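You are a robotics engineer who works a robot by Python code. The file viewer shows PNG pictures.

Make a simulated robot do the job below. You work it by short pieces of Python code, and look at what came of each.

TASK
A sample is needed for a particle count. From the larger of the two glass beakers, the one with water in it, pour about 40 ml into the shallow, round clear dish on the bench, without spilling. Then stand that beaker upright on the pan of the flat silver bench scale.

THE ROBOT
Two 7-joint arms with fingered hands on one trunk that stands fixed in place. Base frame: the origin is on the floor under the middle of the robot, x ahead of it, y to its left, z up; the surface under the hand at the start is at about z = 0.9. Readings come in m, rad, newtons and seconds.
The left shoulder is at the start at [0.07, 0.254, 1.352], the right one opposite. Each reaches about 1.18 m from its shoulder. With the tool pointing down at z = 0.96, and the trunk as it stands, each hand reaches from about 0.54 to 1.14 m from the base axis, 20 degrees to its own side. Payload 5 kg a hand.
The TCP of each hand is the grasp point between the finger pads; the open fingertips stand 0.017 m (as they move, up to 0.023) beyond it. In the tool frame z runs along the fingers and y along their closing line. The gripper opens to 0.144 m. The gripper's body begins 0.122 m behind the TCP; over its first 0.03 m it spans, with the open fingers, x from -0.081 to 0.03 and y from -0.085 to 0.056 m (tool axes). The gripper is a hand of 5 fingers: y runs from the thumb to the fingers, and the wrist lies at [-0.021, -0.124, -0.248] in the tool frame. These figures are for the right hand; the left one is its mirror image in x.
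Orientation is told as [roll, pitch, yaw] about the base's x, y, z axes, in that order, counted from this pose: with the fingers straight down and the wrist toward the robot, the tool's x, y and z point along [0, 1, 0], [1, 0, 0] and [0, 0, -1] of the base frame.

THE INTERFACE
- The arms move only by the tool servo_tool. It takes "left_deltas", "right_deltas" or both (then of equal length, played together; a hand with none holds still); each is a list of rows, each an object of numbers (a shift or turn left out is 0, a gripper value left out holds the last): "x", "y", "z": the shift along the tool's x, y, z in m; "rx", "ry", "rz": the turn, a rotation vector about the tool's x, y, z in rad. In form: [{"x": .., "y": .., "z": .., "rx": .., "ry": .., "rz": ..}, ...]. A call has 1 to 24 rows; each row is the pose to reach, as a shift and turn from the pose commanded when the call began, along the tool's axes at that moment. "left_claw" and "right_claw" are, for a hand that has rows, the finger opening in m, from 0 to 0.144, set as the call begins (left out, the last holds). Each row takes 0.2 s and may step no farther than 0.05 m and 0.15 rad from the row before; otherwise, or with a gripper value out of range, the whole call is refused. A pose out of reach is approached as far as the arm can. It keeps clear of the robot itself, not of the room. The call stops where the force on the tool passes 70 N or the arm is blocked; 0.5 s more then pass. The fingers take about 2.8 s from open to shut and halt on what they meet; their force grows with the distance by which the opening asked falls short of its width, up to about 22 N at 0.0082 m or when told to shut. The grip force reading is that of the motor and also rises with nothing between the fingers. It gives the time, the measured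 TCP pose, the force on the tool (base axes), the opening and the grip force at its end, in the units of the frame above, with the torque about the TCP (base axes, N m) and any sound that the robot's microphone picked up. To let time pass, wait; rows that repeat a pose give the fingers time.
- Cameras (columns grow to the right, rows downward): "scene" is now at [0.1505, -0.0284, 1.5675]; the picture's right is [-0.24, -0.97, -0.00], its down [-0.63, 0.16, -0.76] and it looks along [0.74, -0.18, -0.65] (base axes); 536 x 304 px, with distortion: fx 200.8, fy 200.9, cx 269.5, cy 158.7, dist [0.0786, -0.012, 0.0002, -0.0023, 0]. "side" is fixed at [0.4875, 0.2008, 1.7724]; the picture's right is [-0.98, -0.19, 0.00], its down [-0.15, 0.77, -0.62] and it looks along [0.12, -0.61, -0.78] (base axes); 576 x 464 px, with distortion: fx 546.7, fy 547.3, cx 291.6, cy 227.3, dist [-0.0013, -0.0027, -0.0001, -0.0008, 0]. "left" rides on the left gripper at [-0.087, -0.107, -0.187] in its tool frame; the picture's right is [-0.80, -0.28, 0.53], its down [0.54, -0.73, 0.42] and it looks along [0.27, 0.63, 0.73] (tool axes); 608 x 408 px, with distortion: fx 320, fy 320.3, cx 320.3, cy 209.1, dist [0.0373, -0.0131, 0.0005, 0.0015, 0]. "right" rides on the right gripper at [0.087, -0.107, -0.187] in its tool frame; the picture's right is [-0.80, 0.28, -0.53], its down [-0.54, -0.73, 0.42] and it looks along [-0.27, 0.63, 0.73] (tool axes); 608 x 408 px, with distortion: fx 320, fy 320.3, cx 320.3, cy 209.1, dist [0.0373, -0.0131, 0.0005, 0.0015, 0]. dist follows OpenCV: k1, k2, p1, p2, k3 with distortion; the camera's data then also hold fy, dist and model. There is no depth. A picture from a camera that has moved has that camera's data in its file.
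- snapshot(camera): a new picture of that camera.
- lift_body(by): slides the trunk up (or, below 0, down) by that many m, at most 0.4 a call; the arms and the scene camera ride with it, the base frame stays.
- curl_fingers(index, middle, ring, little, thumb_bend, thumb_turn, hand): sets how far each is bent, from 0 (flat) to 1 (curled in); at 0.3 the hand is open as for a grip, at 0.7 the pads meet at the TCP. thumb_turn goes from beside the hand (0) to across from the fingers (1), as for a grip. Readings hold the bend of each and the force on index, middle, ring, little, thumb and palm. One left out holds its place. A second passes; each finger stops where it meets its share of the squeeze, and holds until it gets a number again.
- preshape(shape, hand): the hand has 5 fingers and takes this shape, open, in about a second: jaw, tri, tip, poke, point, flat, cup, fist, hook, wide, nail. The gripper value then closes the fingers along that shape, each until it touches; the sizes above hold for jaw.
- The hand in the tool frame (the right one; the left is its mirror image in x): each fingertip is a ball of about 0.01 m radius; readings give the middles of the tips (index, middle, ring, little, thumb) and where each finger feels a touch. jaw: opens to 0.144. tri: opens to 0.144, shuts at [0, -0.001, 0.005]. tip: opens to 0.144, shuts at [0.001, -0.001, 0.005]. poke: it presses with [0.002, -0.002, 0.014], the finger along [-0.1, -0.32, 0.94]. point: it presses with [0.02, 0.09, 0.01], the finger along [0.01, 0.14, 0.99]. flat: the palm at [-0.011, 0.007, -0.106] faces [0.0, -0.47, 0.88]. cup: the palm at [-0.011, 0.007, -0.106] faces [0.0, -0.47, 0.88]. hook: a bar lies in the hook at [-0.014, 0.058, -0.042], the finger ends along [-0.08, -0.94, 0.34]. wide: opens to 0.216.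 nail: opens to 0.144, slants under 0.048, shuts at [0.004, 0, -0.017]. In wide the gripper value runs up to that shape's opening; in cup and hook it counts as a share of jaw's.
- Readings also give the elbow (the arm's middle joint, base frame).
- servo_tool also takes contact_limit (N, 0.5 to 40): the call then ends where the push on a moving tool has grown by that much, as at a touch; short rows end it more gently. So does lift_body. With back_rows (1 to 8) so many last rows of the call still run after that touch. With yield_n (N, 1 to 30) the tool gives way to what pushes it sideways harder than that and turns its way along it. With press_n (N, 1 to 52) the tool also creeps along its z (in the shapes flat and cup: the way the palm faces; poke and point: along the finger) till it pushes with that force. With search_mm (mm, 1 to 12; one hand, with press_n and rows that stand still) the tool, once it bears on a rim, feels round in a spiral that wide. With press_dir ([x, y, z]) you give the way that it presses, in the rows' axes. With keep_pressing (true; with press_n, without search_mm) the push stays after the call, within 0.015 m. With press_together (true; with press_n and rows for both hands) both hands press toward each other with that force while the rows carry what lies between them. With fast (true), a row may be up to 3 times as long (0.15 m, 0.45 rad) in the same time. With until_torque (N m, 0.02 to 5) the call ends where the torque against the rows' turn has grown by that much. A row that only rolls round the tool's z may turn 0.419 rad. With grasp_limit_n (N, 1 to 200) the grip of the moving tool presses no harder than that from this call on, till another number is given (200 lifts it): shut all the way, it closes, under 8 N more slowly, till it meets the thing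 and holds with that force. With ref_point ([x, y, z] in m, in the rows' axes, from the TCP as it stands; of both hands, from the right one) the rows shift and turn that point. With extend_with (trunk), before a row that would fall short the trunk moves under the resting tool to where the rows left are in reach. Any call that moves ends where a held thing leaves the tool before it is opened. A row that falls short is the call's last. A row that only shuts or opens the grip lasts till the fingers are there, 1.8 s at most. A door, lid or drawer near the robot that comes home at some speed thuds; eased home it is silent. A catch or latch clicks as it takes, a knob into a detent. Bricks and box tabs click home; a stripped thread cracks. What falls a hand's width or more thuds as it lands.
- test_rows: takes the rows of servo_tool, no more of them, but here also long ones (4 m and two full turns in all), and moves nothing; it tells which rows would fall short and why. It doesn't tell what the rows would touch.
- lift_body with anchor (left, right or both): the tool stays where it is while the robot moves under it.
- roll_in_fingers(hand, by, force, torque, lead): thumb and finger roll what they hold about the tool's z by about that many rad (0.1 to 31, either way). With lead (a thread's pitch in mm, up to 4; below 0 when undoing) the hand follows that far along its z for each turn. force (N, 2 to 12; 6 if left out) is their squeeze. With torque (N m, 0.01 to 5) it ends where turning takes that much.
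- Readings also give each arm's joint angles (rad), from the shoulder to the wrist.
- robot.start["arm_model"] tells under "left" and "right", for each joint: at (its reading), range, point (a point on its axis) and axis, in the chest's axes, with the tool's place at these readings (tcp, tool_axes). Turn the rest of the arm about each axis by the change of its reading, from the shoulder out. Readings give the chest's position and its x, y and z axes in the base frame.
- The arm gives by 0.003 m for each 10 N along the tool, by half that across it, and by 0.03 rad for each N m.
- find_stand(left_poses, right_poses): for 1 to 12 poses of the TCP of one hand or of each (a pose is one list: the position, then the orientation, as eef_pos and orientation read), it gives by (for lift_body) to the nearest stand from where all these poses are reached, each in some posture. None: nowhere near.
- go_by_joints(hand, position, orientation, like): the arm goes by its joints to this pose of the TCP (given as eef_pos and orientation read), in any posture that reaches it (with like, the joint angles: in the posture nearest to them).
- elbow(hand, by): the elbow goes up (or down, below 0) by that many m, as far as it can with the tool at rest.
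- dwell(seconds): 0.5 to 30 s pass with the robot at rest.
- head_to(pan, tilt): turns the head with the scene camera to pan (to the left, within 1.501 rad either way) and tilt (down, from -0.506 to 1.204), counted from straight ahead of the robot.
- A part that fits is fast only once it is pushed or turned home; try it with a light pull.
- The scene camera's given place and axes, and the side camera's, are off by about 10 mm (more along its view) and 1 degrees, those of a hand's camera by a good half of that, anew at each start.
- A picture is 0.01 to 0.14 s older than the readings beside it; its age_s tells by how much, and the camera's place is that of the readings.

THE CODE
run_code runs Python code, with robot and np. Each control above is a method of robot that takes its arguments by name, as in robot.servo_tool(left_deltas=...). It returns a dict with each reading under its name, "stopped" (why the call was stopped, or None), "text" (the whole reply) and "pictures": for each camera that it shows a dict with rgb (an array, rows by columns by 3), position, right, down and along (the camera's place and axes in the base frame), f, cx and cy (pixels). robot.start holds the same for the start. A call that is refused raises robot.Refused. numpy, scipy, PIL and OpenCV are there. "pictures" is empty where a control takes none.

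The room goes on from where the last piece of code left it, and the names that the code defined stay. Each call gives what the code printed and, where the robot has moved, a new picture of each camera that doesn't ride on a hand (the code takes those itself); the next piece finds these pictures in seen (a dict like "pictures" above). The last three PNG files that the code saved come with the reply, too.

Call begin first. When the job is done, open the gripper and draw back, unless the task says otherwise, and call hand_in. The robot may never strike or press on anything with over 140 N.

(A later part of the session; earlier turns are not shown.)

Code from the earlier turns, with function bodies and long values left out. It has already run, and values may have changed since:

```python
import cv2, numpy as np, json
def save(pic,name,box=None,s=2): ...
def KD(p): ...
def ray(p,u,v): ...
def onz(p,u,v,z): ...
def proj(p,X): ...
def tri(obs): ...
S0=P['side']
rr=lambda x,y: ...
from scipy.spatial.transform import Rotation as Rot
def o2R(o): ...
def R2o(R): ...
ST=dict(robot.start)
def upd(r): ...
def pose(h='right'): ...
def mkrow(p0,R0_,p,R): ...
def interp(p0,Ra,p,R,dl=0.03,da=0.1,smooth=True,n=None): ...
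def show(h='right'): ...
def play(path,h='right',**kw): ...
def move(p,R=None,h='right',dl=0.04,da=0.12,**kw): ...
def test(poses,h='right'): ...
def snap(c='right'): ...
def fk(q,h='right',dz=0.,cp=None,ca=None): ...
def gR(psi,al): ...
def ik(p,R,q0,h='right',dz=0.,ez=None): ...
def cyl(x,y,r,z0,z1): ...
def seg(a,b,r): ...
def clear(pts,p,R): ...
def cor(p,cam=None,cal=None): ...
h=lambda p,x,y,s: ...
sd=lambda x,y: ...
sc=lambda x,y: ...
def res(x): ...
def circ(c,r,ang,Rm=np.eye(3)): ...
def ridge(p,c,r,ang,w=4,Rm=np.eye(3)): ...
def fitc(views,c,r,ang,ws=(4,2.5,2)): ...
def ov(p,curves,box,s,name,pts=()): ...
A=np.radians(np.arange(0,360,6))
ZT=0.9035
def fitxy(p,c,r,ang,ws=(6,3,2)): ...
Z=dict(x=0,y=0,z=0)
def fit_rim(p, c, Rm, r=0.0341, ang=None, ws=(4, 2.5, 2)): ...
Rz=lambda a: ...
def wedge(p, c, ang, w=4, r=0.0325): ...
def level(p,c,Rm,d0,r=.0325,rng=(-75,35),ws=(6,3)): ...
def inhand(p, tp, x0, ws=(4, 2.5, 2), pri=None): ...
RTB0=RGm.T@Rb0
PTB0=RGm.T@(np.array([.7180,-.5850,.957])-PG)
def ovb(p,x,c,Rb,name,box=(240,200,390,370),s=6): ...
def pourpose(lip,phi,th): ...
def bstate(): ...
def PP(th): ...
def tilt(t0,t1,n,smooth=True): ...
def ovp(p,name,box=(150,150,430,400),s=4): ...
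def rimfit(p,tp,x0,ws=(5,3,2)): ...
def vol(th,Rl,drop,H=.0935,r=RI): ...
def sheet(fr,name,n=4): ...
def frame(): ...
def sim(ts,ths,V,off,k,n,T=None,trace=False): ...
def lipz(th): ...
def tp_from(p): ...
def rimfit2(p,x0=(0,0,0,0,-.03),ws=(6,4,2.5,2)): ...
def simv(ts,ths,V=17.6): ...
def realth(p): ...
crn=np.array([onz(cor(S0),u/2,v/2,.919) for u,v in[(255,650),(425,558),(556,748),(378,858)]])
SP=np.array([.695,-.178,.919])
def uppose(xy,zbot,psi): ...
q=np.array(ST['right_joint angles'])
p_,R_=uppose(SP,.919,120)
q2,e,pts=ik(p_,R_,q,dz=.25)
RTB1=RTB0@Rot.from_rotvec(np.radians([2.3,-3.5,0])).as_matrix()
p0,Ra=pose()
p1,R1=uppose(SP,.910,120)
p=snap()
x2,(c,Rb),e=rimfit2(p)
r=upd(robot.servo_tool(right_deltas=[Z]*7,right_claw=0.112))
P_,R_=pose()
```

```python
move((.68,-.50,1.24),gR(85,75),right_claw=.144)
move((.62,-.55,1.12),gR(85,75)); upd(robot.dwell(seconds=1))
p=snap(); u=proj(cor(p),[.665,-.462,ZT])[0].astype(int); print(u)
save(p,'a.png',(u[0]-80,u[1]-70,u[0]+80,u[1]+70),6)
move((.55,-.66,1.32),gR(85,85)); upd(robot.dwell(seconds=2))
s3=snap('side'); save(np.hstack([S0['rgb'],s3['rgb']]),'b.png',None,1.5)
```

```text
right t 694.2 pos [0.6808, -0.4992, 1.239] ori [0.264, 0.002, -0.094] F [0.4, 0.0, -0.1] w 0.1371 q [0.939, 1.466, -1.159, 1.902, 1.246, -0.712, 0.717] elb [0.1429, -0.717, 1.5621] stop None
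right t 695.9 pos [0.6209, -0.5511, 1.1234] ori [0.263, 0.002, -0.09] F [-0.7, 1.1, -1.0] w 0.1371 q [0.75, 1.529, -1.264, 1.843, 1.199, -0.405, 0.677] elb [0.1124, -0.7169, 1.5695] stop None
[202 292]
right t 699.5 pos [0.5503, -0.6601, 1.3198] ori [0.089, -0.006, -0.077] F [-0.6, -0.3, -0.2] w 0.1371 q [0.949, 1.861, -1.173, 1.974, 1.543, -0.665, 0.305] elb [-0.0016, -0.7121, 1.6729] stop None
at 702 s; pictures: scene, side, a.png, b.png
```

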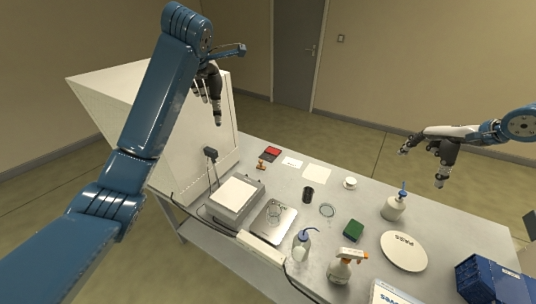

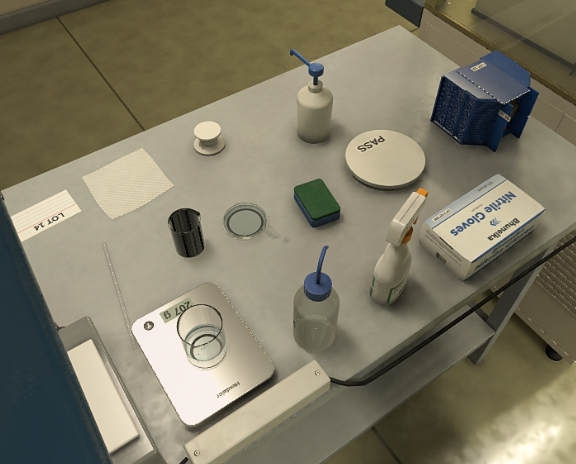

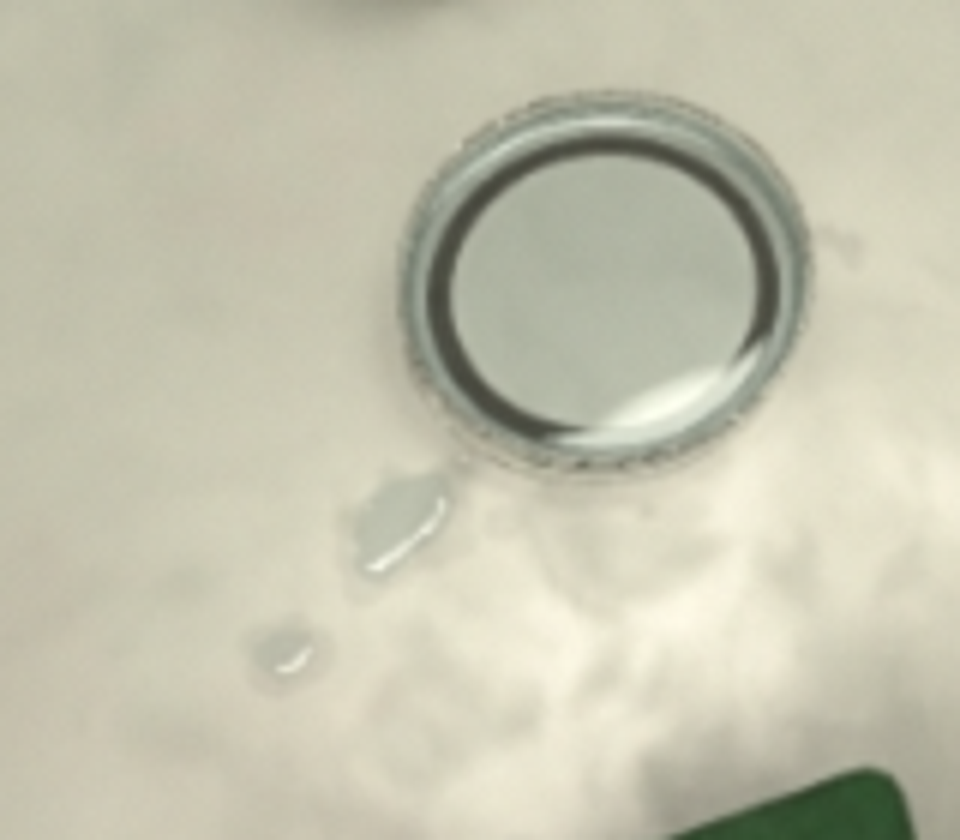

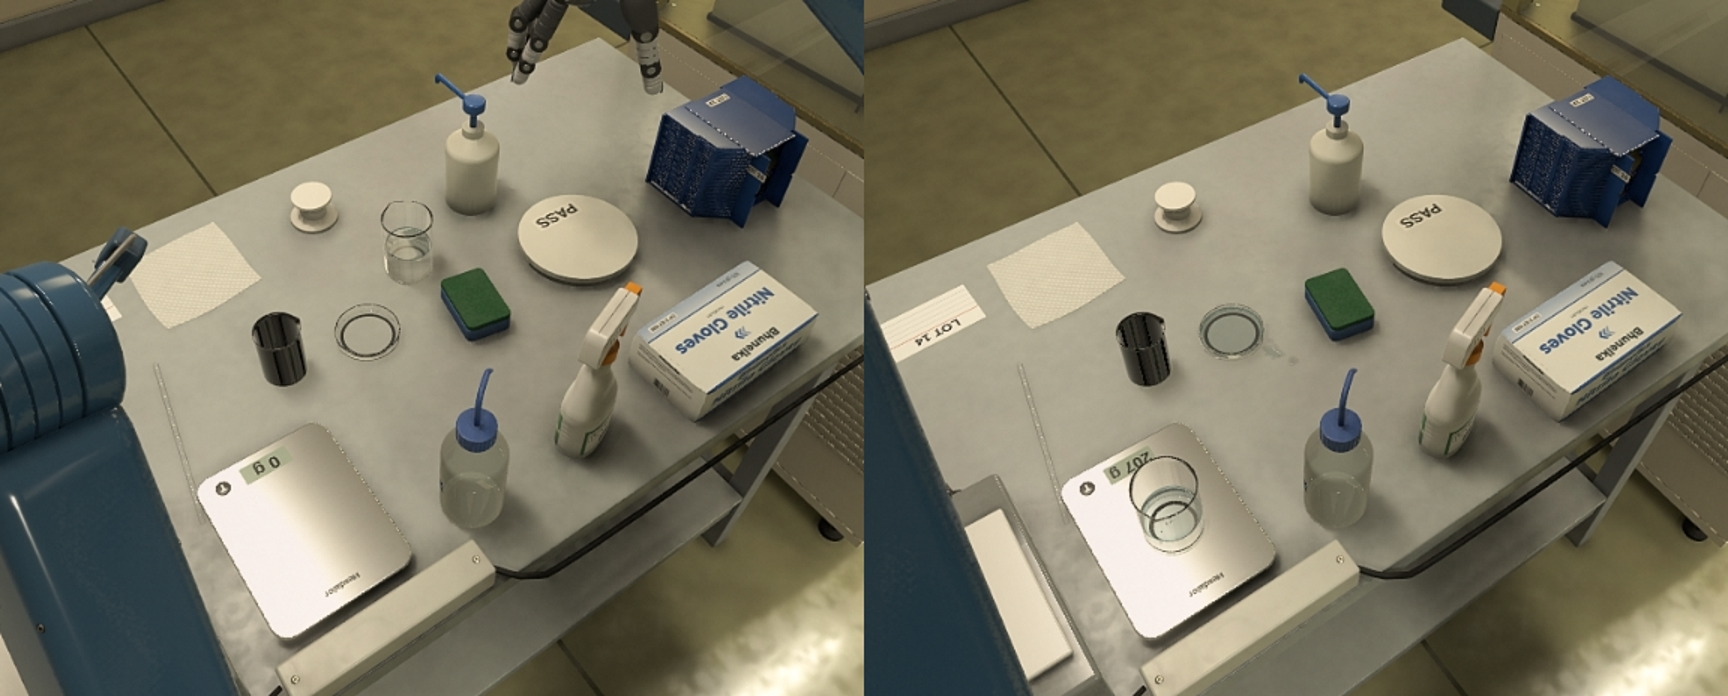

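Request:
hand_in()

```text
Handed in.
```

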